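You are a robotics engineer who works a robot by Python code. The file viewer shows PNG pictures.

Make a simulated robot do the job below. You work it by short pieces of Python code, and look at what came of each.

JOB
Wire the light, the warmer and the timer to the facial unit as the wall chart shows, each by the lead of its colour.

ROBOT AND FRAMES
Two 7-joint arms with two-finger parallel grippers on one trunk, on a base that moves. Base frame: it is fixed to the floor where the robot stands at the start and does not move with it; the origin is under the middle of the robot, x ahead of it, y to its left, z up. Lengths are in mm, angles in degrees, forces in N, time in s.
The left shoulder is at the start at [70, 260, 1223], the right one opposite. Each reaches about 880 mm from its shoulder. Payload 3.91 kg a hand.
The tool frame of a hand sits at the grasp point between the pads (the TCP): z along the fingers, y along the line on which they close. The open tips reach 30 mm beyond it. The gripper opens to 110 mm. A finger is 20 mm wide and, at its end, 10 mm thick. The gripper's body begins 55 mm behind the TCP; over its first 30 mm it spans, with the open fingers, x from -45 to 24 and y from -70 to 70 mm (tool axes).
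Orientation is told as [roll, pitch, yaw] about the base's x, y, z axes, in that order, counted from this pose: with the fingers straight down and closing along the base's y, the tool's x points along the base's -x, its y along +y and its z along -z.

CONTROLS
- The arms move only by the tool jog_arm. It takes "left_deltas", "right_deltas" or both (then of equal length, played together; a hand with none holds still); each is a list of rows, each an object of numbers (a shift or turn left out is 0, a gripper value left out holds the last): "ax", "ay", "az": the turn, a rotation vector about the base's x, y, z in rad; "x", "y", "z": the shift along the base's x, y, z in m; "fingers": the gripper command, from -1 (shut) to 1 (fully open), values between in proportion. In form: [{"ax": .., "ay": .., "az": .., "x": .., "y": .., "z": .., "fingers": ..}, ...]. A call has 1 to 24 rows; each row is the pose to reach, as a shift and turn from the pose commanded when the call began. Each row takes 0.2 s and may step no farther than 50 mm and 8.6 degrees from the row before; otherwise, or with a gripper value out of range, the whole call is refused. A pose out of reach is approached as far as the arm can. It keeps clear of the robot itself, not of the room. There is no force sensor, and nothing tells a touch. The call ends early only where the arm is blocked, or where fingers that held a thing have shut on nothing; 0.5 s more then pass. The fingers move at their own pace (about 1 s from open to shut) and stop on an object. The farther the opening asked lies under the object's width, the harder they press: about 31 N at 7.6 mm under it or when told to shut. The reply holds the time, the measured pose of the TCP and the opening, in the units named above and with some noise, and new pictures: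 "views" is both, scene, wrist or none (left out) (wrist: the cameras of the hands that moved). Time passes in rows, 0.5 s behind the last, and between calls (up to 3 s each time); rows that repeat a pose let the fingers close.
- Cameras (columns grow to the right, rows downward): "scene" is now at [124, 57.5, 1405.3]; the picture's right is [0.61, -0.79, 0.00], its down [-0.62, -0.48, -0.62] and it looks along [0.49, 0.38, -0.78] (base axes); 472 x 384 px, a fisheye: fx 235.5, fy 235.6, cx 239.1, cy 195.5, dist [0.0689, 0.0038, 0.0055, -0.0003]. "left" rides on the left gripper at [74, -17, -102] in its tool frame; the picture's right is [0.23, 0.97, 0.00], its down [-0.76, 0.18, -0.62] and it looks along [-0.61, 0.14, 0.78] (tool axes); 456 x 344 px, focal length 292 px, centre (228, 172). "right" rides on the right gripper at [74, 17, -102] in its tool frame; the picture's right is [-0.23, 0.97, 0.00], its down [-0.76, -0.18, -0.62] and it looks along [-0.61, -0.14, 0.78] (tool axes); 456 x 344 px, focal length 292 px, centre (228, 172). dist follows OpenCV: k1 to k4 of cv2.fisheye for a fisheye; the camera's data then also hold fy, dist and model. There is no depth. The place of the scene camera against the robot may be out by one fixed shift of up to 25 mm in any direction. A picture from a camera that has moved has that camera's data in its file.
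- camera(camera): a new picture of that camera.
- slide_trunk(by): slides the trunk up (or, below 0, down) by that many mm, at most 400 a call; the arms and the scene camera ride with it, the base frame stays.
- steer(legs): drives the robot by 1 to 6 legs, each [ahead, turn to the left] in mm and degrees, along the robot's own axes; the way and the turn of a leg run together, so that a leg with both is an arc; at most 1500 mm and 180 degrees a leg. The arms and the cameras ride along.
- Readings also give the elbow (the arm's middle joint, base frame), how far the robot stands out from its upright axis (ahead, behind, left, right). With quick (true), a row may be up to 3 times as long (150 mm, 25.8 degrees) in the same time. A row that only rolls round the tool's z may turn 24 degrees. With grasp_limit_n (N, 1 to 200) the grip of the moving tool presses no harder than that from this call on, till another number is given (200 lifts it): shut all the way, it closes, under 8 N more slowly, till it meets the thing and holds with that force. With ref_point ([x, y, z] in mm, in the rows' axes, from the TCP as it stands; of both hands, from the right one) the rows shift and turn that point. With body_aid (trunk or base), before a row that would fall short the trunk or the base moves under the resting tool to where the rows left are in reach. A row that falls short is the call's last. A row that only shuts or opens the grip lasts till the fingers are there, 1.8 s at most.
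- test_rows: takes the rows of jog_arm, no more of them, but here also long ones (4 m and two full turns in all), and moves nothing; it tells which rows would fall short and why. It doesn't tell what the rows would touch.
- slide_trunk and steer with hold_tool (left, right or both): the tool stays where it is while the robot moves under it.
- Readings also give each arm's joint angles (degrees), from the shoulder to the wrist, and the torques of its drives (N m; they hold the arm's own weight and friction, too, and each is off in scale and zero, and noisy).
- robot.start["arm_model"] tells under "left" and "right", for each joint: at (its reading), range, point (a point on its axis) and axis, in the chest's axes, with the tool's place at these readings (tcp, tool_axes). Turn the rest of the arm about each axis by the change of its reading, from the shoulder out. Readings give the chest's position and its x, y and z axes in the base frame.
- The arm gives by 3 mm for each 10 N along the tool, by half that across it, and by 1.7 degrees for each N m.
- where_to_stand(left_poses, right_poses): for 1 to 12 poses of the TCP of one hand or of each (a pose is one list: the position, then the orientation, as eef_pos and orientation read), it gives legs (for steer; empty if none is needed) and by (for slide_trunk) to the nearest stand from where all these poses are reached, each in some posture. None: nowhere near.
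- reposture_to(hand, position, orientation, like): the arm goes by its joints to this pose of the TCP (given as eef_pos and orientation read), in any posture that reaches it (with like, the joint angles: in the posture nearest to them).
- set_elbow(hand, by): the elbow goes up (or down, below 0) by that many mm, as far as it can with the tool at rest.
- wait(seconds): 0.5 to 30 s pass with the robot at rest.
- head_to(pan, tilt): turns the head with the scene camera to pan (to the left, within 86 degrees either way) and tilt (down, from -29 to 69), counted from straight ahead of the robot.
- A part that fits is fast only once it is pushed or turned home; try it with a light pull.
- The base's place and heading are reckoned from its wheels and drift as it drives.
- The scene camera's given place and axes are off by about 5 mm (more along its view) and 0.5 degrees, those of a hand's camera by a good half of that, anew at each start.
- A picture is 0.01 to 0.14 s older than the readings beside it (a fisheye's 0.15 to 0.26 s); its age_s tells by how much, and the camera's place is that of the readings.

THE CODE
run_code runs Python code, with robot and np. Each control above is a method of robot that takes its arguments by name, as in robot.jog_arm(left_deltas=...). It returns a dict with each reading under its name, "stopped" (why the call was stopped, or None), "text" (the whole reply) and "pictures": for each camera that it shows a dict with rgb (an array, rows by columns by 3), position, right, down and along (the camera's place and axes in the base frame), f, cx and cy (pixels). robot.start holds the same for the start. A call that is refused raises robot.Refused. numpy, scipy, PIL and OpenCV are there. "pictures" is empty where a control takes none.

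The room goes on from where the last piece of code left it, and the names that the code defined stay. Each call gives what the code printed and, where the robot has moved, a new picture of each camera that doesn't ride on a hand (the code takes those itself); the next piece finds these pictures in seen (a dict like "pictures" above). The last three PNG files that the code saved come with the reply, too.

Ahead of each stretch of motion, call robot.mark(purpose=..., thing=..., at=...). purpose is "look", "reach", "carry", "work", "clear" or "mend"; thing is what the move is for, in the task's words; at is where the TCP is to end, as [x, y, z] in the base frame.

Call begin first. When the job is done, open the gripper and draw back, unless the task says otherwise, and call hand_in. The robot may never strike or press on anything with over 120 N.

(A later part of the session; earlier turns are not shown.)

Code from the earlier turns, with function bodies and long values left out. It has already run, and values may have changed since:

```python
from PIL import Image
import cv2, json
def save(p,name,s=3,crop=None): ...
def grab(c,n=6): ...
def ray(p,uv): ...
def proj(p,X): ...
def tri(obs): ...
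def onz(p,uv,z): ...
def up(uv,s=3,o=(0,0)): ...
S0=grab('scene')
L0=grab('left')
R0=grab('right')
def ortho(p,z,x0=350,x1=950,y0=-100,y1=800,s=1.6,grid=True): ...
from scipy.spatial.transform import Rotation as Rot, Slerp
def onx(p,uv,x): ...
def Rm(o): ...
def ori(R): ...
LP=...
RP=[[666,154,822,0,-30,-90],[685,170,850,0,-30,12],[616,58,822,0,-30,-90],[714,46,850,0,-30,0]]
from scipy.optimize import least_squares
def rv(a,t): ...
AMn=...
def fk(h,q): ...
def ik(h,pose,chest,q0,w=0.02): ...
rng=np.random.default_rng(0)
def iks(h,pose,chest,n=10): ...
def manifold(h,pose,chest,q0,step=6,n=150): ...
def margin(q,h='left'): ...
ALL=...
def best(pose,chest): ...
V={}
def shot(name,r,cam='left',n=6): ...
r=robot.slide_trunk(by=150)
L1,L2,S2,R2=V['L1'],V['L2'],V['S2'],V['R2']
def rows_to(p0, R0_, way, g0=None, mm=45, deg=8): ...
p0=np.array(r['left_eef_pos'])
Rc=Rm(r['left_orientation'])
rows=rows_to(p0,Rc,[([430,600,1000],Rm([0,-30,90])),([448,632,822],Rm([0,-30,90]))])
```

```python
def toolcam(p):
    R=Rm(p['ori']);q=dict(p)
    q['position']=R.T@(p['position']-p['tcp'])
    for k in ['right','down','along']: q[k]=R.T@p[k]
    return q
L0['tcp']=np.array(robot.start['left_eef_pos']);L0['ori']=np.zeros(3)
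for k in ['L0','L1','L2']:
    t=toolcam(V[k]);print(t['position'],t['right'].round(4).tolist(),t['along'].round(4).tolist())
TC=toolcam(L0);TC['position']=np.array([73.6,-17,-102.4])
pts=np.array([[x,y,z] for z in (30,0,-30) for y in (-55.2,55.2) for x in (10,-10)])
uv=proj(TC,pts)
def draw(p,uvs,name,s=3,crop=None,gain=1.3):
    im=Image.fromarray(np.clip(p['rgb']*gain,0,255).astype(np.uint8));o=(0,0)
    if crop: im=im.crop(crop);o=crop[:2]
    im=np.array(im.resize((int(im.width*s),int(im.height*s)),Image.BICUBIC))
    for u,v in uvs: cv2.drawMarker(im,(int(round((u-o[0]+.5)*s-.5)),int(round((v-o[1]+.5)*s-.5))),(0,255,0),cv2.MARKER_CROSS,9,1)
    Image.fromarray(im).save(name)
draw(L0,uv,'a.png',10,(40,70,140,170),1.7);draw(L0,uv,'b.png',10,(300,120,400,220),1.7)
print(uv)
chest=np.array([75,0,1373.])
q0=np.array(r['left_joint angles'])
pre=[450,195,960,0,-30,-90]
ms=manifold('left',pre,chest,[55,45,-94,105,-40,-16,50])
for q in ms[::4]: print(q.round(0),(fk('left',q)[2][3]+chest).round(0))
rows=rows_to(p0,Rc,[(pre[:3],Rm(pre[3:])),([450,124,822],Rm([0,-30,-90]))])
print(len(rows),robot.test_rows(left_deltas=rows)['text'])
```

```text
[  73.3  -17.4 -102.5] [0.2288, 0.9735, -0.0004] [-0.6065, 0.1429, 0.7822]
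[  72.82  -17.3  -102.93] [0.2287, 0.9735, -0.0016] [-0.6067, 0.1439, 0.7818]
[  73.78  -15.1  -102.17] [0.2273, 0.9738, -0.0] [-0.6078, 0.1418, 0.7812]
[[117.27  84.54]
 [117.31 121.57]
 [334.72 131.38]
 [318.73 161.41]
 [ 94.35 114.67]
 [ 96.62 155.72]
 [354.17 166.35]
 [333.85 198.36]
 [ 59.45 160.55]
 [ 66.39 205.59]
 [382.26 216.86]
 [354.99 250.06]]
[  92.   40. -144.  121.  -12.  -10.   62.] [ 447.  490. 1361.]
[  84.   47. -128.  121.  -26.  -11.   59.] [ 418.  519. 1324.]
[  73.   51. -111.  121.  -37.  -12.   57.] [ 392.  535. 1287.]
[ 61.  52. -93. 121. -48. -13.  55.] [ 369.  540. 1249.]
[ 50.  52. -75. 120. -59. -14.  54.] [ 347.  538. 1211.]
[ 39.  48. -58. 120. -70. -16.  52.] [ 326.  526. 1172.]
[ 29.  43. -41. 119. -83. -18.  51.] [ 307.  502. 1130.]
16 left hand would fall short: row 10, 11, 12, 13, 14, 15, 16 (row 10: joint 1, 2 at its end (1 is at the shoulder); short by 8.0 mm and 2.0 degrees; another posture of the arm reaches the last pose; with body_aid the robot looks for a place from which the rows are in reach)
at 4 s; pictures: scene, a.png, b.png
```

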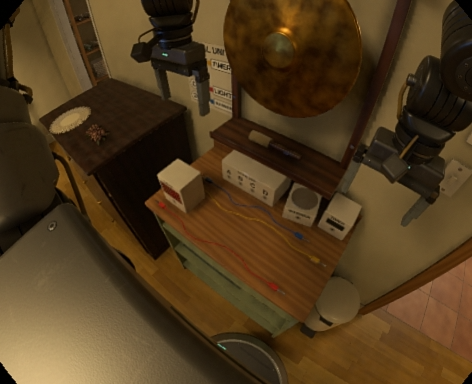

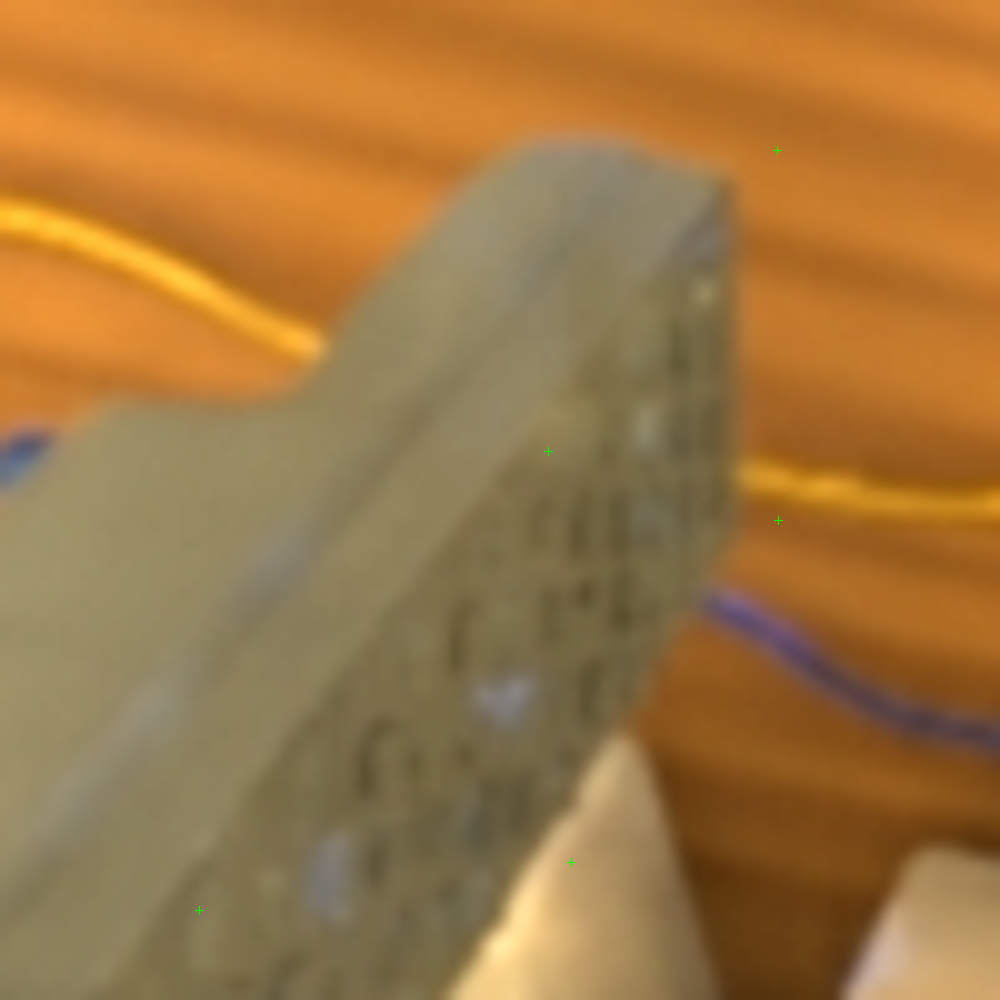

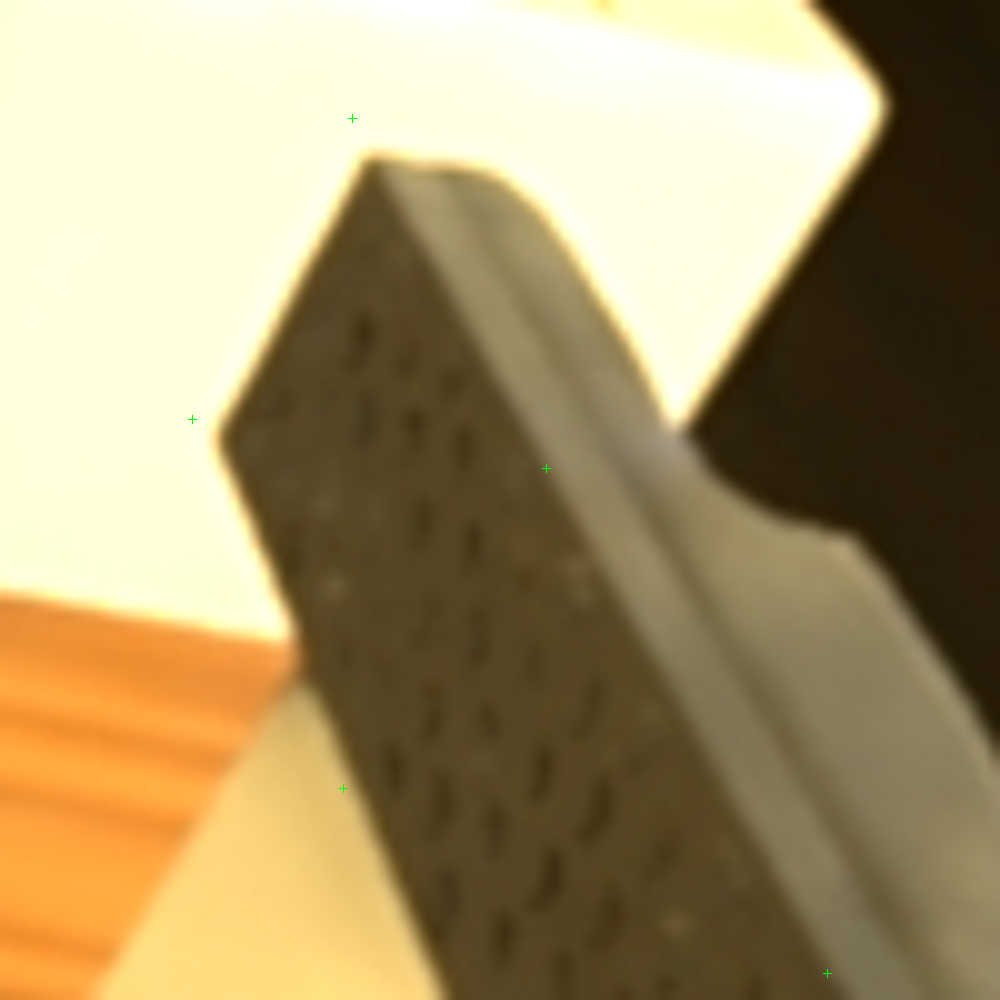

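```python
FING=[([10,-55.2,30],(112.9,87.2)),([-10,-55.2,30],(112.9,124.3)),([10,55.2,30],(336.3,134.6)),([-10,55.2,30],(320.9,163.5))]
def f(x):
    t=dict(TC);t['position']=TC['position']+x[:3]
    return (proj(t,[[a[0]*x[3]/10,a[1],a[2]] for a,b in FING])-np.array([b for a,b in FING])).ravel()
s=least_squares(f,[0,0,0,10]);print(s.x,s.fun)
q1=np.array([55,52,-85,120,-53,-13,54.])
for s_ in np.linspace(0,1,11):
    t,R,pts,_=fk('left',q0+(q1-q0)*s_);print((t+chest).round(0),ori(R).round(0),(pts[3]+chest).round(0),(pts[5]+chest).round(0))
```

```text
[-0.87  0.68  4.5   9.61] [-0.1  -0.15  0.3  -0.78  0.15  0.26 -0.37  0.76]
[ 486.  420. 1323.] [ 0.  0. -0.] [ 258.  517. 1629.] [ 486.  420. 1513.]
[ 471.  472. 1296.] [-3. -4. -1.] [ 218.  558. 1597.] [ 459.  484. 1486.]
[ 454.  506. 1255.] [-7. -7. -2.] [ 187.  591. 1554.] [ 433.  531. 1443.]
[ 441.  518. 1204.] [-11. -10.  -6.] [ 167.  616. 1502.] [ 413.  557. 1388.]
[ 434.  508. 1148.] [-14. -13. -11.] [ 160.  632. 1446.] [ 403.  562. 1328.]
[ 434.  478. 1094.] [-17. -16. -18.] [ 168.  639. 1390.] [ 403.  546. 1269.]
[ 438.  431. 1047.] [-18. -20. -27.] [ 188.  635. 1337.] [ 411.  512. 1216.]
[ 444.  372. 1009.] [-18. -24. -39.] [ 220.  623. 1292.] [ 423.  464. 1174.]
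[448. 309. 983.] [-15. -28. -53.] [ 261.  602. 1258.] [ 435.  407. 1145.]
[447. 248. 965.] [ -9. -30. -70.] [ 308.  574. 1236.] [ 444.  347. 1126.]
[443. 195. 953.] [ -1. -30. -90.] [ 357.  539. 1228.] [ 447.  290. 1117.]
at 4 s; pictures: none, as the robot has not moved
```

```python
robot.mark(purpose='reach',thing='red lead, right plug',at=[450,124,822])
r=robot.reposture_to(hand='left',position=pre[:3],orientation=pre[3:],like=q1.tolist());print(r['text'])
shot('L3',r);shot('S3',r,'scene')
t=toolcam(V['L3']);print(t['position'],t['right'].round(4).tolist(),t['along'].round(4).tolist())
save(V['L3'],'a.png',3);save(V['S3'],'b.png',10,(165,30,255,125))
```

```text
t: 7.6
left_eef_pos: [451.4, 194.4, 960.0]
left_orientation: [0.0, -30.1, -90.0]
left_finger_gap: 110.4
left_joint angles: [54.9, 52.1, -82.9, 120.5, -54.3, -13.4, 54.8]
left_joint torques: [14.62, 5.04, 5.89, 1.89, 0.83, 0.18, -0.03]
left_elbow: [359.3, 541.8, 1228.9]
right_eef_pos: [532.8, 9.3, 1264.6]
right_orientation: [0.0, 0.0, 0.0]
right_finger_gap: 110.0
right_joint angles: [119.4, -0.3, -98.8, 96.9, -77.3, 28.1, -171.9]
right_joint torques: [21.69, 3.97, 4.78, -3.5, 0.1, -0.08, 0.07]
right_elbow: [479.2, -228.4, 1554.7]
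trunk travel left (down, up): [-883.0, 57.0]
robot x, y, heading: [72.9, -0.0, -0.1]
stands out: [503.0, 284.0, 609.0, 323.0]
chest position: [76.3, 0.5, 1371.3]
chest axes: [[1.0, -0.0001, -0.0002], [0.0001, 1.0, -0.0001], [0.0002, 0.0001, 1.0]]
head pan, tilt: [37.8, 51.5]
[  73.93  -18.7  -101.57] [0.228, 0.9736, 0.0003] [-0.605, 0.1414, 0.7837]
at 8 s; pictures: scene, a.png, b.png
```

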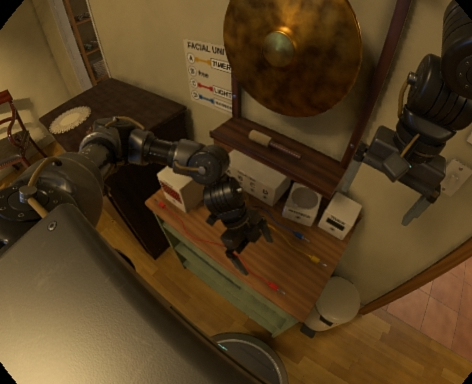

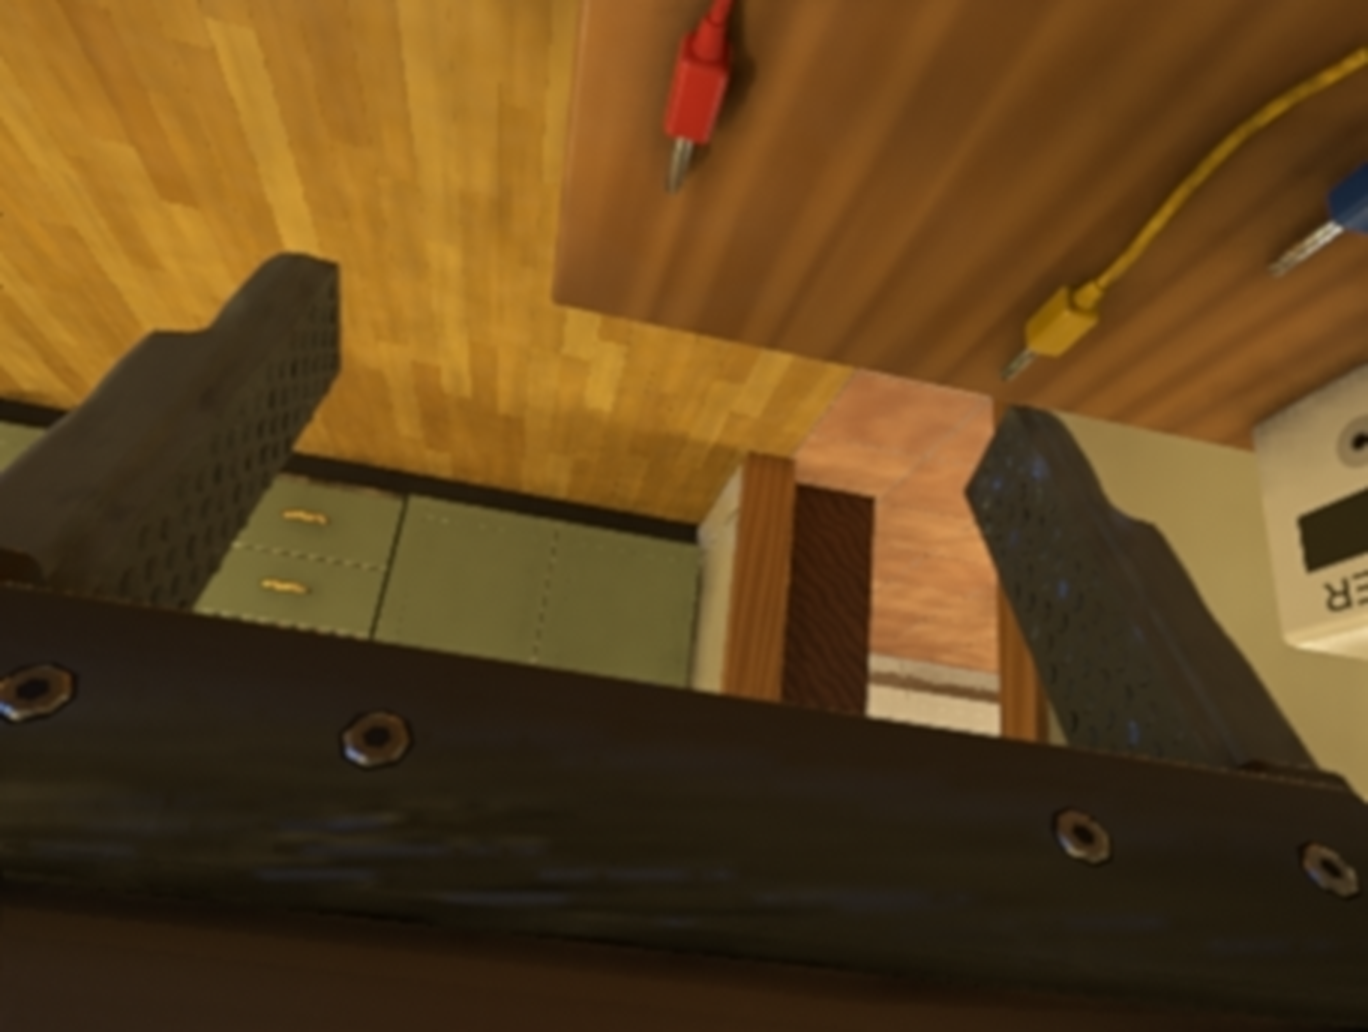

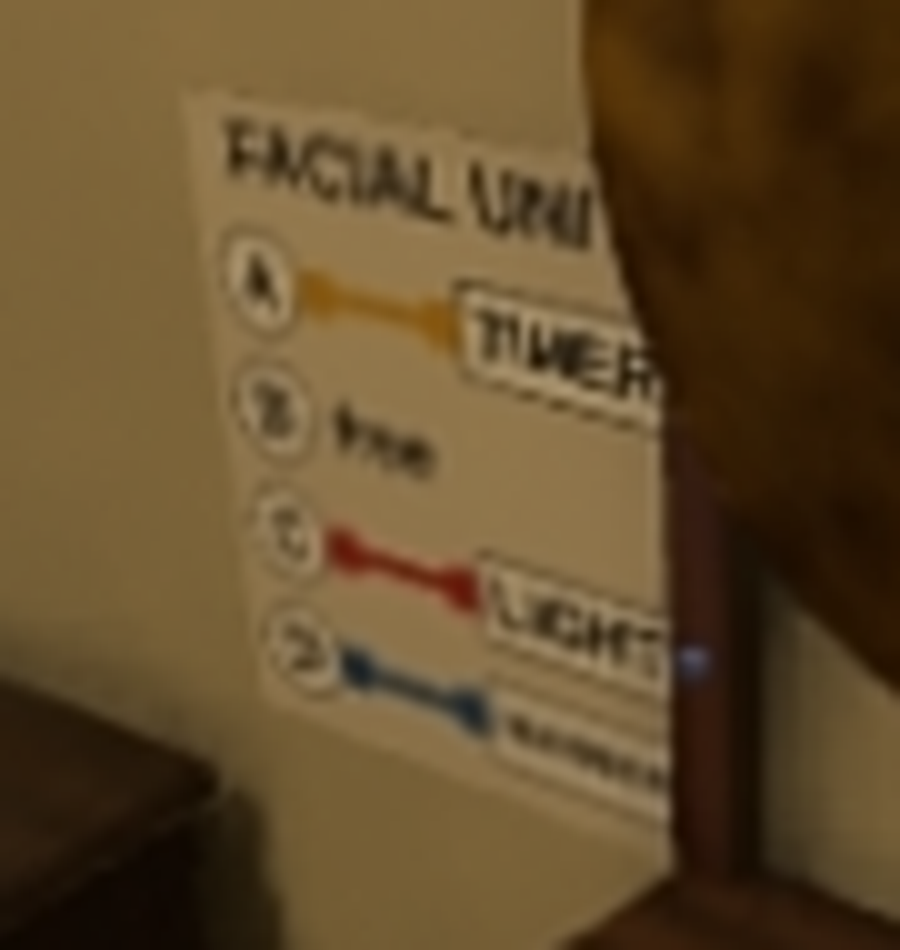

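```python
def blob(p,uv,rad=3.0):
    g=cv2.GaussianBlur(p['rgb'].astype(np.float32).mean(2),(0,0),0.6)
    u,v=uv;R=int(np.ceil(rad))+1
    for it in range(6):
        iu,iv=int(round(u)),int(round(v))
        xs=np.arange(max(0,iu-R),min(g.shape[1],iu+R+1));ys=np.arange(max(0,iv-R),min(g.shape[0],iv+R+1))
        X,Y=np.meshgrid(xs,ys);G=g[Y,X];m=np.hypot(X-u,Y-v)<=rad
        lo,hi=G[m].min(),np.percentile(G[m],75);w=np.clip(lo+0.65*(hi-lo)-G,0,None)*m
        u,v=(w*X).sum()/w.sum(),(w*Y).sum()/w.sum()
    return (float(u),float(v))
def sheet(items,name,half=12,s=12,cols=5):
    tiles=[]
    for lab,p,uv,*more in items:
        u,v=uv;M=np.array([[1/s,0,u-half],[0,1/s,v-half]])
        im=cv2.warpAffine(p['rgb'],M,(2*half*s,2*half*s),flags=cv2.INTER_CUBIC|cv2.WARP_INVERSE_MAP)
        im=np.clip(im*1.4,0,255).astype(np.uint8)
        cv2.drawMarker(im,(half*s,half*s),(0,255,0),cv2.MARKER_CROSS,11,1)
        for w in more: cv2.drawMarker(im,(int(round((w[0]-u+half)*s)),int(round((w[1]-v+half)*s))),(255,0,255),cv2.MARKER_TILTED_CROSS,9,1)
        cv2.putText(im,lab,(3,14),0,0.5,(255,255,255),1);tiles.append(im)
    while len(tiles)%cols: tiles.append(tiles[0]*0)
    Image.fromarray(np.vstack([np.hstack(tiles[i:i+cols]) for i in range(0,len(tiles),cols)])).save(name)
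OBS={}
def add(pt,view,uv3,sock=False,sig=0.6,rad=3.0,s=3):
    uv=up(uv3,s)
    if sock: uv=blob(V[view],uv,rad);sig=0.25
    OBS[(pt,view)]=(uv,sig)
for pt,d in {'A':dict(L0=(707,548),L1=(735,460),L2=(727,350)),'B':dict(L0=(620,533),L1=(641,442),L2=(650,334)),'C':dict(L0=(532,517),L1=(546,425),L2=(571,317)),'D':dict(L0=(441,501),L1=(449,406),L2=(490,301)),'light':dict(L0=(971,259)),'timer':dict(L2=(92,257),L3=(1361,441),R0=(854,553)),'warmer':dict(R0=(1081,469))}.items():
    for v,uv in d.items(): add(pt,v,uv,True)
OBS[('timer','L3')]=(up((1361,441)),0.6)
for pt,xy in {'timer':(758,47),'warmer':(723,184),'D':(726,344)}.items():
    OBS[(pt,'R2')]=(blob(R2,proj(R2,[*xy,790])[0]),0.25)
for pt,d in {'blueRtip':dict(L0=(67,346),L1=(42,228),L2=(164,152),L3=(1270,274),R0=(915,403)),'yelRtip':dict(L3=(1004,378),R0=(732,359)),'redLtip':dict(L0=(1140,215),L1=(1220,69),L2=(1108,18)),'redRtip':dict(L3=(673,192))}.items():
    for v,uv in d.items(): add(pt,v,uv)
OBS[('blueRtip','R2')]=(tuple(proj(R2,[662.5,94,790])[0]),0.6);OBS[('yelRtip','R2')]=(tuple(proj(R2,[613.5,-1.5,790])[0]),0.6)
sheet([(k[0]+' '+k[1],V[k[1]],o[0]) for k,o in OBS.items()],'a.png',half=9,s=12,cols=7)
```

```text
at 8 s; pictures: a.png
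```

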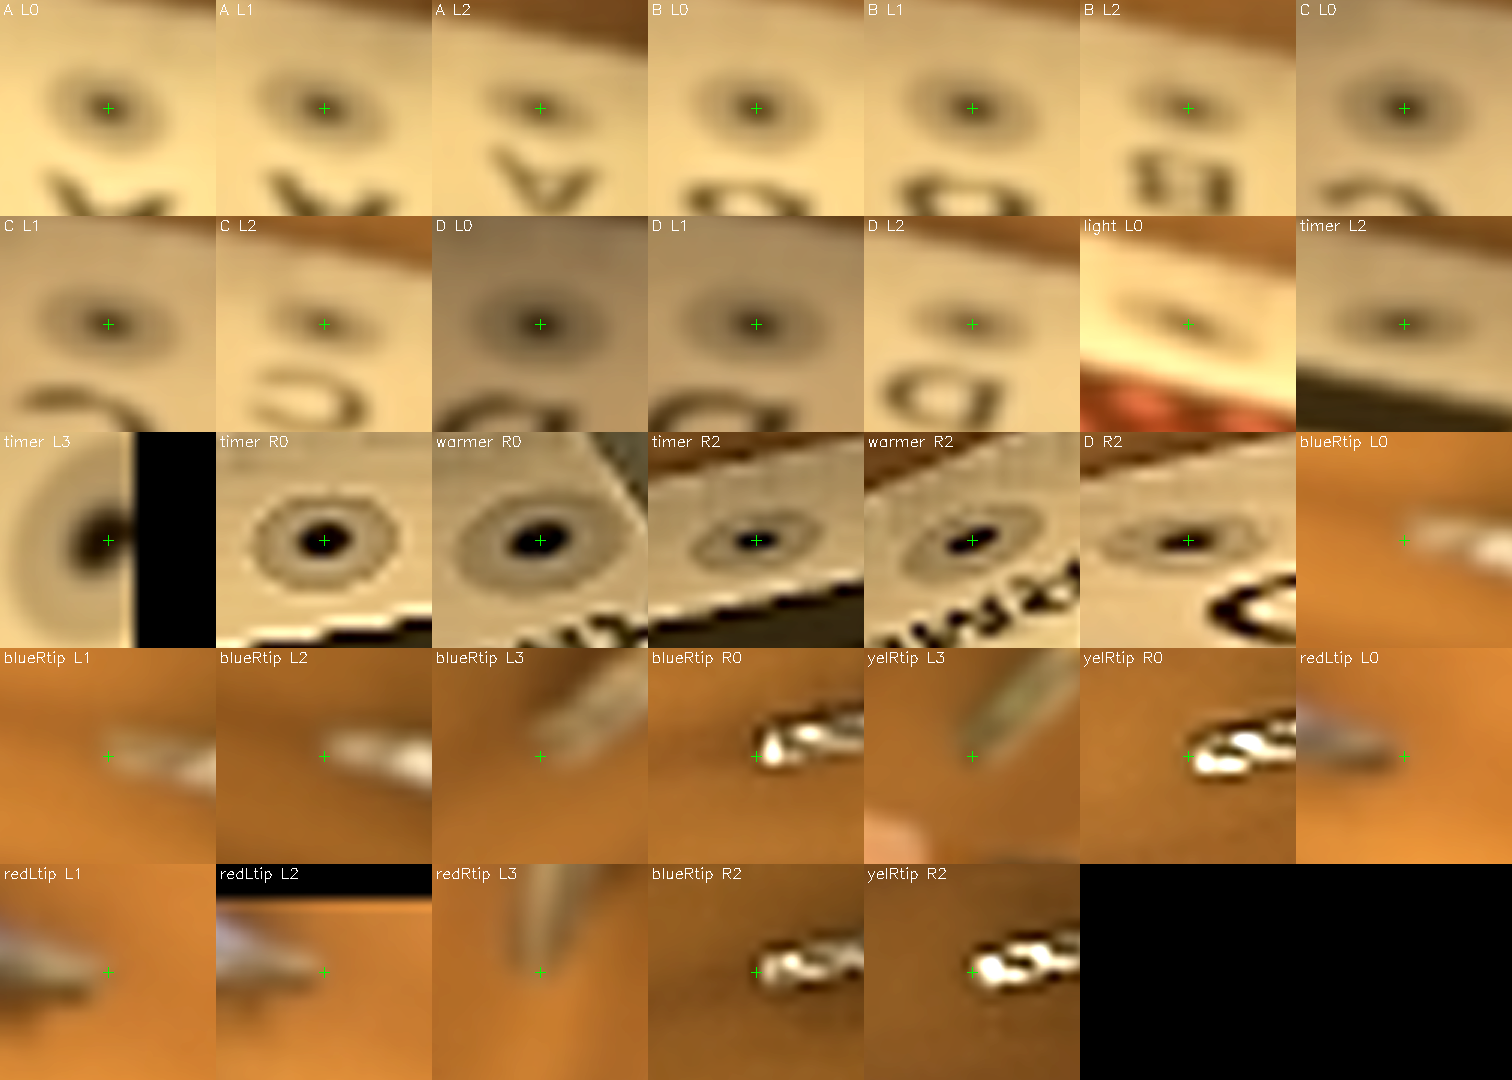

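```python
def camR(p):
    M=np.stack([p['right'],p['down'],p['along']],1);U,_,Vt=np.linalg.svd(M);return U@Vt
def adj(p,he,w=None):
    R=p.setdefault('_R',camR(p));q=dict(p);pos=p['position']+R@he[:3];R=R@Rot.from_rotvec(np.radians(he[3:6])).as_matrix()
    if w is not None: pos=pos+w[:3];R=Rot.from_rotvec(np.radians(w[3:])).as_matrix()@R
    q['position']=pos;q['right'],q['down'],q['along']=R.T;q.pop('_R');return q
TC.pop('_R',None)
TC['right']=np.array([0.228,0.9736,0.]);TC['along']=np.array([-0.6066,0.1421,0.7822]);TC['down']=np.cross(TC['along'],TC['right'])
PT={'A':[713,507,822],'B':[713,448,822],'C':[713,388,822],'D':[713,329,822],'light':[483,594,822],'timer':[742,46,822],'warmer':[712,176,822],'blueRtip':[666,95,795],'yelRtip':[616,0,795],'redLtip':[448,690,795],'redRtip':[450,65,795]}
HE={'L':np.zeros(6),'R':np.zeros(6)};W={}
def BA(verbose=True):
    global PT,HE,W
    views=sorted({k[1] for k in OBS});pts=sorted({k[0] for k in OBS})
    def un(x):
        he={'L':x[:6],'R':x[6:12]};w={v:x[12+6*i:18+6*i] for i,v in enumerate(views)};o=12+6*len(views)
        return he,w,{p:x[o+3*i:o+3*i+3] for i,p in enumerate(pts)}
    def f(x,show=False):
        he,w,P_=un(x);res=[]
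        for c in 'LR': res+=list(he[c]/np.array([2.5,2.5,4,.3,.3,.3]))
        for v in views:
            sg=np.array([3,3,.7,.07,.07,.15]) if v[1:]=='0' else np.array([1.5,1,1,.1,.1,.1]) if v[1:]=='1' else np.array([.4,.4,.4,.05,.05,.05])
            res+=list(w[v]/sg);c=adj(V[v],he[v[0]],w[v]);ks=[k for k in OBS if k[1]==v]
            e=proj(c,[P_[k[0]] for k in ks])-np.array([OBS[k][0] for k in ks]);res+=list((e/np.array([OBS[k][1] for k in ks])[:,None]).ravel())
            if show: print(v,w[v].round(2),{k[0]:ee.round(1).tolist() for k,ee in zip(ks,e) if np.abs(ee).max()>0.5})
        e=proj(adj(TC,he['L']),[a for a,b in FING])-np.array([b for a,b in FING]);res+=list(e.ravel()/0.8)
        if show: print('fing',e.ravel())
        for a,b in ['AB','BC','CD']: res.append((P_[a][2]-P_[b][2])/0.05)
        res+=list((P_['A']-2*P_['B']+P_['C'])/0.05)+list((P_['B']-2*P_['C']+P_['D'])/0.05)
        for a in ['light','timer','warmer']: res.append((P_[a][2]-P_['A'][2])/5)
        for a in pts:
            if 'tip' in a and a!='blueRtip': res.append((P_[a][2]-P_['blueRtip'][2])/0.5)
        return np.array(res)
    x0=np.r_[HE['L'],HE['R'],np.concatenate([W.get(v,np.zeros(6)) for v in views]),np.concatenate([PT[p] for p in pts])]
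    s=least_squares(f,x0,method='lm');HE,W,P_=un(s.x);PT.update(P_)
    sd=un(np.sqrt(np.diag(np.linalg.inv(s.jac.T@s.jac))))
    if verbose:
        f(s.x,True);print('cost',s.cost,HE)
        for p in pts: print(p,PT[p].round(1),sd[2][p].round(1))
def cam(v): return adj(V[v],HE[v[0]],W.get(v))
BA()
print(adj(TC,HE['L'])['position'])
```

```text
L0 [-0.03  0.49  0.47  0.01 -0.03 -0.04] {}
L1 [ 0.65  0.19 -0.35  0.   -0.01 -0.04] {}
L2 [-0.13 -0.09 -0.04 -0.02  0.02  0.01] {'blueRtip': [-0.1, -0.9]}
L3 [ 0.06  0.08  0.01  0.   -0.    0.  ] {'blueRtip': [0.5, -0.2]}
R0 [-1.76 -0.41 -0.16 -0.    0.02  0.  ] {}
R2 [ 0.06 -0.01 -0.01 -0.   -0.01 -0.  ] {'blueRtip': [0.0, 0.7]}
fing [ 0.08 -0.34  0.68  0.36 -0.02 -0.86 -0.83  1.01]
cost 12.286075092027138 {'L': array([ 1.54, -0.85,  3.69,  0.4 , -0.33,  0.17]), 'R': array([-0.59, -0.66,  6.87, -0.03, -0.19, -0.14])}
A [716.5 506.7 810.6] [2.1 1.2 2.7]
B [716.5 446.3 810.6] [2.  1.1 2.7]
C [716.5 386.  810.6] [2.  1.2 2.7]
D [716.5 325.7 810.6] [2.  1.3 2.7]
blueRtip [666.9  89.9 784.5] [1.7 2.1 2.1]
light [483.7 598.4 810.6] [2.1 2.4 5.7]
redLtip [447.1 689.9 784.5] [1.7 1.4 2.2]
redRtip [452.   61.9 784.5] [0.9 2.5 2.2]
timer [746.4  42.5 812.4] [2.2 2.3 2.1]
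warmer [713.9 173.6 811.5] [2.4 1.9 3.2]
yelRtip [616.8  -5.2 784.4] [1.5 2.6 2.1]
[ 72.37 -15.13 -98.99]
at 8 s; pictures: none, as the robot has not moved
```

```python
CMD={'p':np.array(pre[:3],float),'R':Rm(pre[3:])}
def G(mm): return mm/55.0-1
def move(way,name=None,mm=45,deg=8,test=False,**kw):
    global r
    way=[(w[0],Rm(w[1]) if np.ndim(w[1])==1 else w[1],*w[2:]) for w in way]
    rows=rows_to(CMD['p'],CMD['R'],way,mm=mm,deg=deg)
    if test: print(len(rows),robot.test_rows(left_deltas=rows)['text']);return
    r=robot.jog_arm(left_deltas=rows,**kw)
    CMD['p']=np.array(way[-1][0],float);CMD['R']=way[-1][1]
    p=shot(name or 'Ltmp',r);R=camR(p)@camR(TC).T;tcp=p['position']-R@TC['position']
    print('t',r['t'],'cmd',CMD['p'].round(1),'read',r['left_eef_pos'],'cam-tcp',tcp.round(1),ori(R).round(2),'gap',r['left_finger_gap'],'stopped',r['stopped'])
    print('  q',r['left_joint angles'],'tau',r['left_joint torques'],'chest',r['chest position'])
    if r['stopped'] or np.linalg.norm(tcp-CMD['p'])>6: print(r['text'])
    return r
move([([452,141,850],[0,-30,-90],G(44))],'L4',mm=28)
save(V['L4'],'a.png',3)
```

```text
t 8.9 cmd [452. 141. 850.] read [452.9, 140.9, 848.0] cam-tcp [451.8 141.2 849.1] [ -0.19 -30.04 -90.09] gap 44.3 stopped None
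  q [44.1, 40.0, -85.5, 102.5, -44.3, -17.9, 41.4] tau [14.02, 4.95, 5.53, 3.24, 0.8, 0.29, -0.1] chest [76.5, 0.2, 1371.4]
at 9 s; pictures: scene, a.png
```

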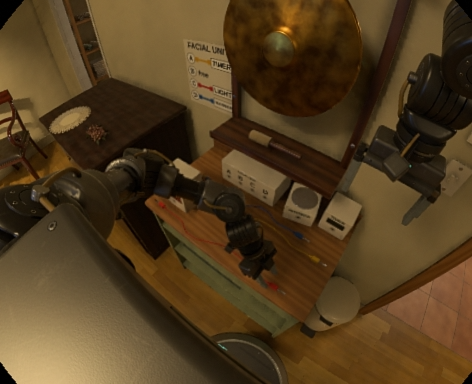

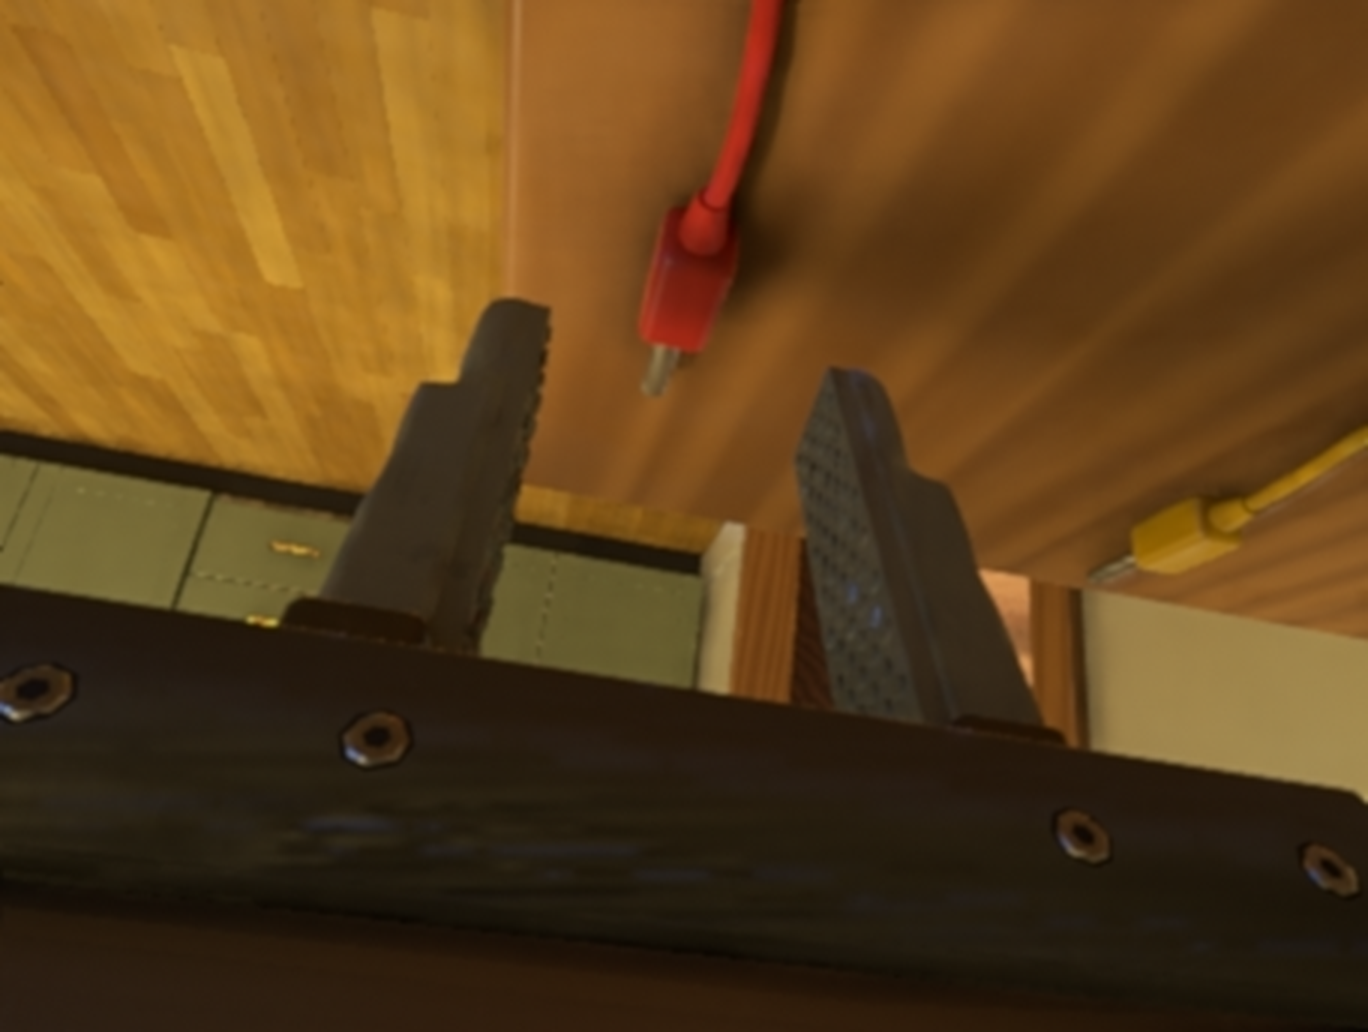

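```python
PL=dict(L=30.,W=15.,H=15.,Lp=30.,dp=6.)
def plug_lines(o,R):
    L,Wd,H,Lp,dp=[PL[k] for k in ['L','W','H','Lp','dp']];ls=[]
    sq=[(Wd/2,H/2),(-Wd/2,H/2),(-Wd/2,-H/2),(Wd/2,-H/2),(Wd/2,H/2)]
    for x in (0,-L): ls.append([[x,a,b] for a,b in sq])
    for a,b in sq[:4]: ls.append([[0,a,b],[-L,a,b]])
    for x in (0,Lp): ls.append([[x,dp/2*np.cos(t),dp/2*np.sin(t)] for t in np.linspace(0,2*np.pi,17)])
    ls.append([[-L-12,0,0],[Lp,0,0]])
    return [np.array(l)@R.T+o for l in ls]
def Rz(y,p=0,ro=0): return Rot.from_euler('xyz',[ro,p,y],degrees=True).as_matrix()
def tile(p,lines,half=40,size=560,c=None,gain=1.5,lab=''):
    uvs=[proj(p,l) for l in lines]
    if c is None: a=np.vstack(uvs);c=(a.min(0)+a.max(0))/2
    s=size/(2*half);M=np.array([[1/s,0,c[0]-half],[0,1/s,c[1]-half]])
    im=cv2.warpAffine(p['rgb'],M,(size,size),flags=cv2.INTER_CUBIC|cv2.WARP_INVERSE_MAP);im=np.clip(im*gain,0,255).astype(np.uint8);ov=im.copy()
    for uv in uvs: cv2.polylines(ov,[np.round((uv-c+half)*s*16).astype(np.int32)],False,(0,255,255),1,cv2.LINE_AA,4)
    im=cv2.addWeighted(ov,0.6,im,0.4,0);cv2.putText(im,lab,(3,14),0,0.5,(255,255,255),1);return im
def tiles(ts,name,cols=3):
    ts=list(ts)
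    while len(ts)%cols: ts.append(ts[0]*0)
    Image.fromarray(np.vstack([np.hstack(ts[i:i+cols]) for i in range(0,len(ts),cols)])).save(name)
add('redRtip','L4',(651,389));add('redRtip','L3',(674,187));add('yelRtip','L4',(1091,577));add('yelRtip','L3',(1006,376))
add('tcorner','L3',(554,302));add('tcorner','L4',(502,480),sig=3)
FING+= [([10,-22.15,30],up((551,309))),([10,22.15,30],up((830,367))),([-10,22.15,30],up((795,460)))]
BA()
ts=[tile(cam(v),plug_lines(PT[n]+[0,30,0],Rz(-90)),lab=n+v) for n,v in [('redRtip','L3'),('redRtip','L4'),('yelRtip','L3'),('yelRtip','L4'),('yelRtip','R0'),('blueRtip','L1')]]
tiles(ts,'a.png')
```

```text
Traceback (most recent call last):
  File "code16", line 26, in <module>
    BA()
    ~~^^
  File "code14", line 34, in BA
    x0=np.r_[HE['L'],HE['R'],np.concatenate([W.get(v,np.zeros(6)) for v in views]),np.concatenate([PT[p] for p in pts])]
                                                                                                   ~~^^^
KeyError: 'tcorner'
at 9 s; pictures: none, as the robot has not moved
```

```python
PT['tcorner']=[410,-35,778]
BA()
ts=[tile(cam(v),plug_lines(PT[n]+[0,30,0],Rz(-90)),lab=n+v) for n,v in [('redRtip','L3'),('redRtip','L4'),('yelRtip','L3'),('yelRtip','L4'),('yelRtip','R0'),('blueRtip','L1')]]
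tiles(ts,'a.png')
```

```text
L0 [ 0.25  0.57  0.61  0.01 -0.04 -0.04] {}
L1 [ 0.53  0.15 -0.09 -0.01 -0.01 -0.05] {}
L2 [-0.23 -0.16 -0.11 -0.03  0.05 -0.  ] {'blueRtip': [-0.2, -0.9]}
L3 [ 0.13 -0.08  0.37 -0.03 -0.02  0.01] {'blueRtip': [0.8, -0.3], 'redRtip': [-0.3, 0.7]}
L4 [ 0.04  0.21 -0.37  0.02 -0.    0.  ] {'redRtip': [0.2, -0.7]}
R0 [-0.94  0.14 -0.07 -0.    0.01 -0.  ] {}
R2 [ 0.04 -0.   -0.05 -0.   -0.   -0.  ] {'blueRtip': [-0.0, 0.6]}
fing [ 0.03  0.14  0.75  0.89  0.69 -0.84 -0.15  1.11  1.72 -0.39 -1.58 -1.14 -1.79  0.59]
cost 26.778687714407308 {'L': array([ 1.52, -1.2 ,  4.08,  0.34, -0.41,  0.29]), 'R': array([ 0.1 , -1.27,  7.37,  0.05, -0.17, -0.02])}
A [715.5 505.4 813.1] [1.9 1.1 2.2]
B [715.3 445.4 813.1] [1.8 1.1 2.2]
C [715.1 385.4 813.1] [1.8 1.1 2.2]
D [715.  325.4 813.1] [1.8 1.2 2.2]
blueRtip [664.9  91.  787.3] [1.4 1.7 1.4]
light [484.2 597.2 813.1] [2.1 2.4 5.5]
redLtip [448.  688.3 787.3] [1.6 1.2 1.5]
redRtip [451.6  65.4 787.5] [0.5 2.1 1.4]
tcorner [413.4 -25.9 780.8] [ 1.3 13.   8.7]
timer [743.7  43.8 815.1] [1.8 1.9 1.5]
warmer [712. 174. 814.] [2.2 1.8 2.9]
yelRtip [615.4  -3.  787. ] [1.3 2.1 1.3]
at 9 s; pictures: a.png
```

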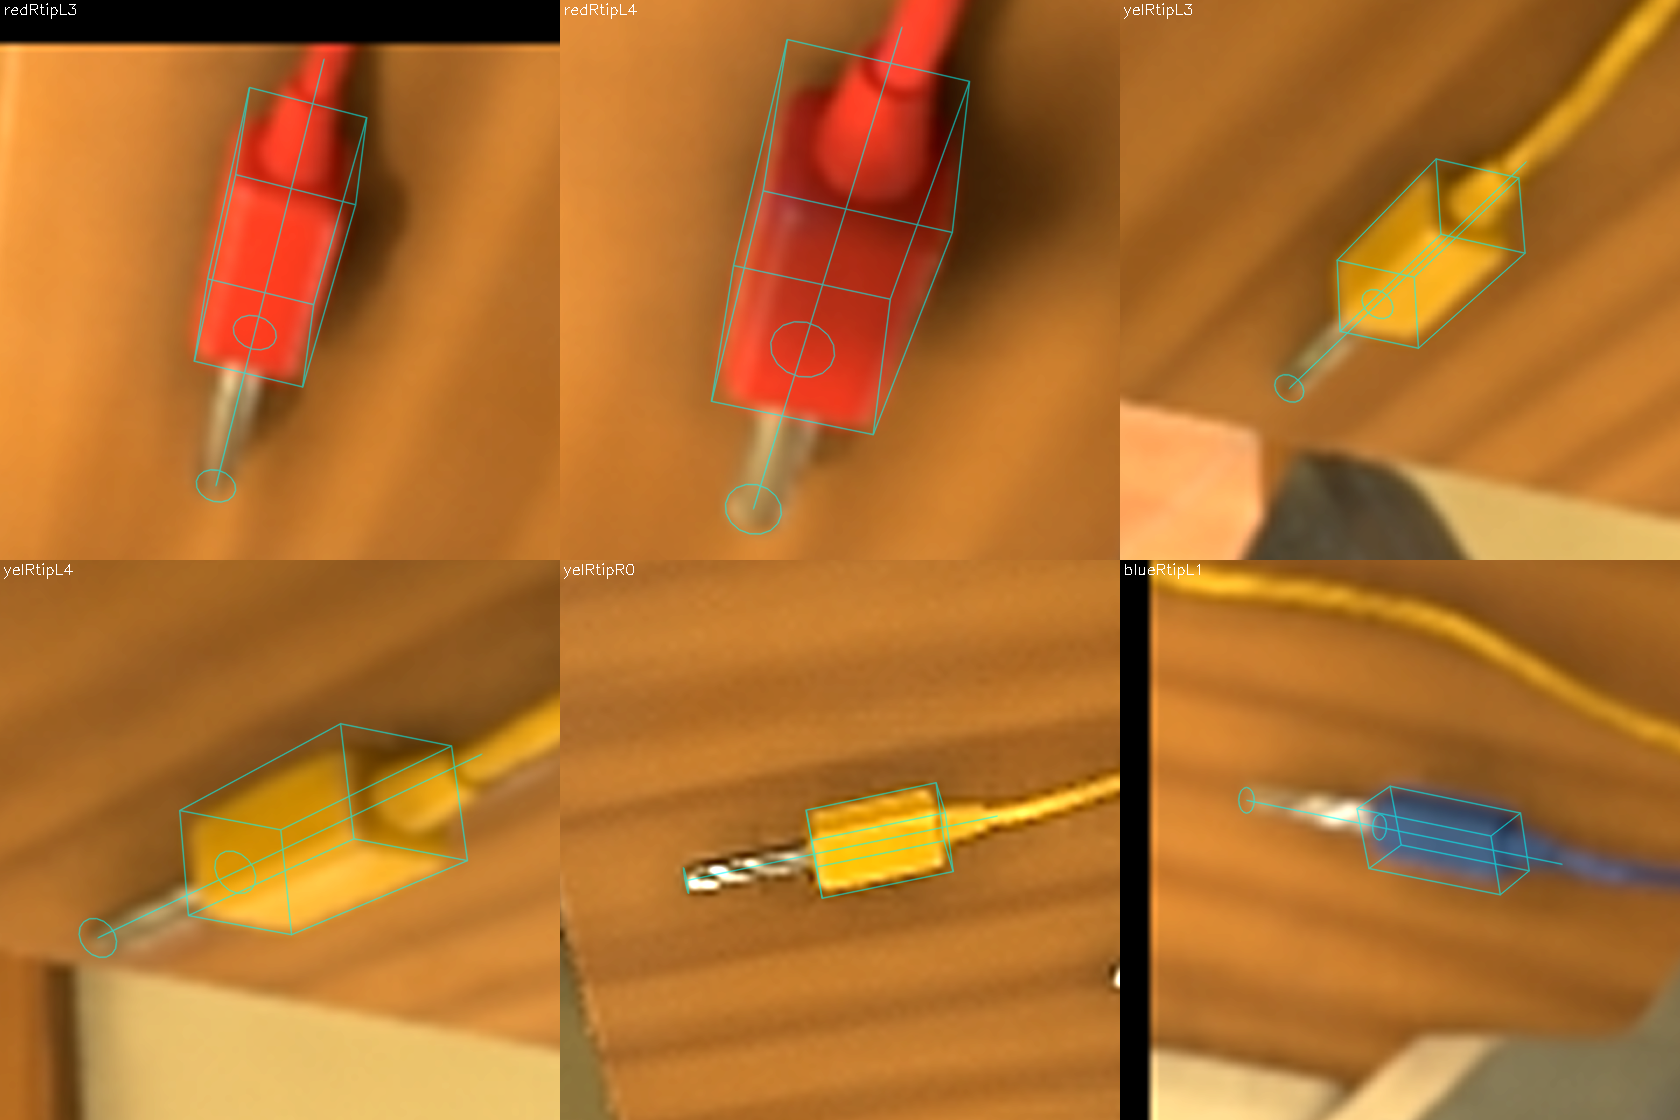

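```python
from scipy.spatial import ConvexHull
from scipy.ndimage import map_coordinates
PL=dict(L=28.,W=14.,H=14.,Lp=29.,dp=5.5)
def supp(part,n,PL):
    # support points (plug frame) of a convex part in directions n
    if part=='body':
        rr=1.3;h=np.array([PL['L']/2-rr,PL['W']/2-rr,PL['H']/2-rr]);return np.sign(n)*h+[-PL['L']/2,0,0]+rr*n
    rad=n*[0,1,1];rad=rad/np.maximum(np.linalg.norm(rad,axis=1,keepdims=True),1e-9)
    if part=='pin':
        rr=1.5;return np.where(n[:,:1]>0,[PL['Lp']-rr,0,0],[0,0,0])+rad*(PL['dp']/2-rr)+rr*n
    if part=='rel': return np.where(n[:,:1]>0,np.array([-PL['L'],0,0])+rad*5,np.array([-PL['L']-25,0,0])+rad*4.5)
_d=rng.normal(size=(1500,3));_d/=np.linalg.norm(_d,axis=1,keepdims=True)
def hull(p,part,o,R):
    uv=proj(p,supp(part,_d,PL)@R.T+o);return uv[ConvexHull(uv).vertices]
def edges(p,o,R,rng_=3.5,occl=()):
    H={k:hull(p,k,o,R) for k in ['body','pin','rel']};out=[];img=p['rgb'].astype(float)
    for part in ['body','pin']:
        h=H[part];hh=np.vstack([h,h[:1]]);cs=np.r_[0,np.cumsum(np.linalg.norm(np.diff(hh,axis=0),axis=1))]
        at=lambda s:np.array([np.interp(s%cs[-1],cs,hh[:,0]),np.interp(s%cs[-1],cs,hh[:,1])])
        for s in np.arange(0,cs[-1],1.5):
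            a=at(s);t=at(s+.7)-at(s-.7);t/=np.linalg.norm(t);n=np.array([t[1],-t[0]])
            if not(4<a[0]<img.shape[1]-5 and 4<a[1]<img.shape[0]-5): continue
            if any(cv2.pointPolygonTest(q.astype(np.float32),(float(a[0]),float(a[1])),True)>-m for q,m in [(H['rel'],1)]+([(H['body'],3)] if part=='pin' else [])+[(q,2.5) for q in occl]): continue
            ds=np.arange(-rng_-.5,rng_+.51,.25)
            pr=np.mean([[map_coordinates(img[...,c],[a[1]+ds*n[1]+k*t[1],a[0]+ds*n[0]+k*t[0]],order=1) for c in range(3)] for k in (-1,0,1)],0)
            g=np.linalg.norm(pr[:,4:]-pr[:,:-4],axis=0);dd=ds[2:-2];i=g.argmax()
            if g[i]<5 or i in(0,len(g)-1): continue
            w=np.clip(g-0.7*g[i],0,None)*(np.abs(dd-dd[i])<1.6)
            out.append((part,a+n*(w@dd)/w.sum(),t,n,min(1,g[i]/20)*(1 if part=='body' else .6)))
    return out
def edge_res(p,E,o,R,PL):
    res=[];Rc=np.stack([p['right'],p['down'],p['along']],1)
    for part in ['body','pin']:
        e=[x for x in E if x[0]==part]
        if not e: continue
        a=np.array([x[1] for x in e]);n=np.array([x[3] for x in e]);w=np.array([x[4] for x in e])
        xy=(a-[p['cx'],p['cy']])/p['f'];N=np.c_[n,-(n*xy).sum(1)]@Rc.T;N/=np.linalg.norm(N,axis=1,keepdims=True)
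        res.append(((proj(p,supp(part,N@R,PL)@R.T+o)-a)*n).sum(1)*w)
    return np.concatenate(res) if res else np.zeros(0)
def fitplug(cams,x0,sig=(10,10,10,20,1,1),dims=False,occl=(),its=4,r0=4):
    # x = face centre xyz, yaw, pitch, roll
    x=np.array(x0,float);x0=x.copy();ks=['L','W','H','Lp','dp']
    for it in range(its):
        Es=[edges(p,x[:3],Rz(*x[3:6]),r0 if it<its-2 else 2.25,occl) for p in cams]
        def f(y):
            pl=dict(zip(ks,y[6:])) if dims else PL
            return np.concatenate([edge_res(p,E,y[:3],Rz(*y[3:6]),pl) for p,E in zip(cams,Es)])
        y=np.r_[x,[PL[k] for k in ks]] if dims else x.copy()
        for j in range(3):
            w=1/np.sqrt(1+(f(y)/(3 if j==0 and it<2 else 0.6))**2)
            s=least_squares(lambda y:np.r_[f(y)*w,(y[:6]-x0)/np.array(sig)],y);y=s.x
        x=y[:6]
        if dims: PL.update(zip(ks,y[6:]))
    print('plug',x.round(2),'n',[len(E) for E in Es],'rms',np.sqrt(np.mean(f(y)**2)).round(2),'sd',np.sqrt(np.diag(np.linalg.pinv(s.jac.T@s.jac)))[:6].round(2),{k:round(float(v),2) for k,v in PL.items()} if dims else '')
    return x
def plug_tile(p,x,**k):
    o,R=x[:3],Rz(*x[3:6]);ls=[]
    for part in ['body','pin']:
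        X=supp(part,_d,PL)@R.T+o;v=ConvexHull(proj(p,X)).vertices;ls.append(X[np.r_[v,v[0]]])
    ls.append(np.array([[-PL['L']-12,0,0],[PL['Lp'],0,0]])@R.T+o)
    return tile(p,ls,**k)
xy=fitplug([cam(v) for v in ['L2','L3','L4','R0','R2']],[615.4,27,787,-90,0,0],dims=True)
xr=fitplug([cam(v) for v in ['L3','L4']],[451.6,95.5,787,-90,0,0])
xb=fitplug([cam(v) for v in ['L1','L2','L3','R0','R2']],[665,121,787,-90,0,0])
tiles([plug_tile(cam(v),x,lab=v) for x,v in [(xr,'L3'),(xr,'L4'),(xy,'L3'),(xy,'L4'),(xy,'R0'),(xb,'L1')]],'a.png')
```

```text
plug [614.57  27.7  788.44 -88.38   0.39   0.18] n [35, 51, 66, 51, 43] rms 0.54 sd [0.28 0.43 0.31 0.86 0.84 0.93] {'L': 27.72, 'W': 14.01, 'H': 12.62, 'Lp': 28.63, 'dp': 3.0}
plug [451.14  97.02 789.91 -91.18  -0.13   0.27] n [73, 90] rms 0.65 sd [0.14 1.14 0.85 0.47 0.89 0.84] 
plug [663.31 122.32 787.71 -90.65  -0.02   0.06] n [44, 38, 46, 52, 39] rms 0.51 sd [0.4  0.37 0.57 0.82 0.89 0.97]
at 9 s; pictures: a.png
```

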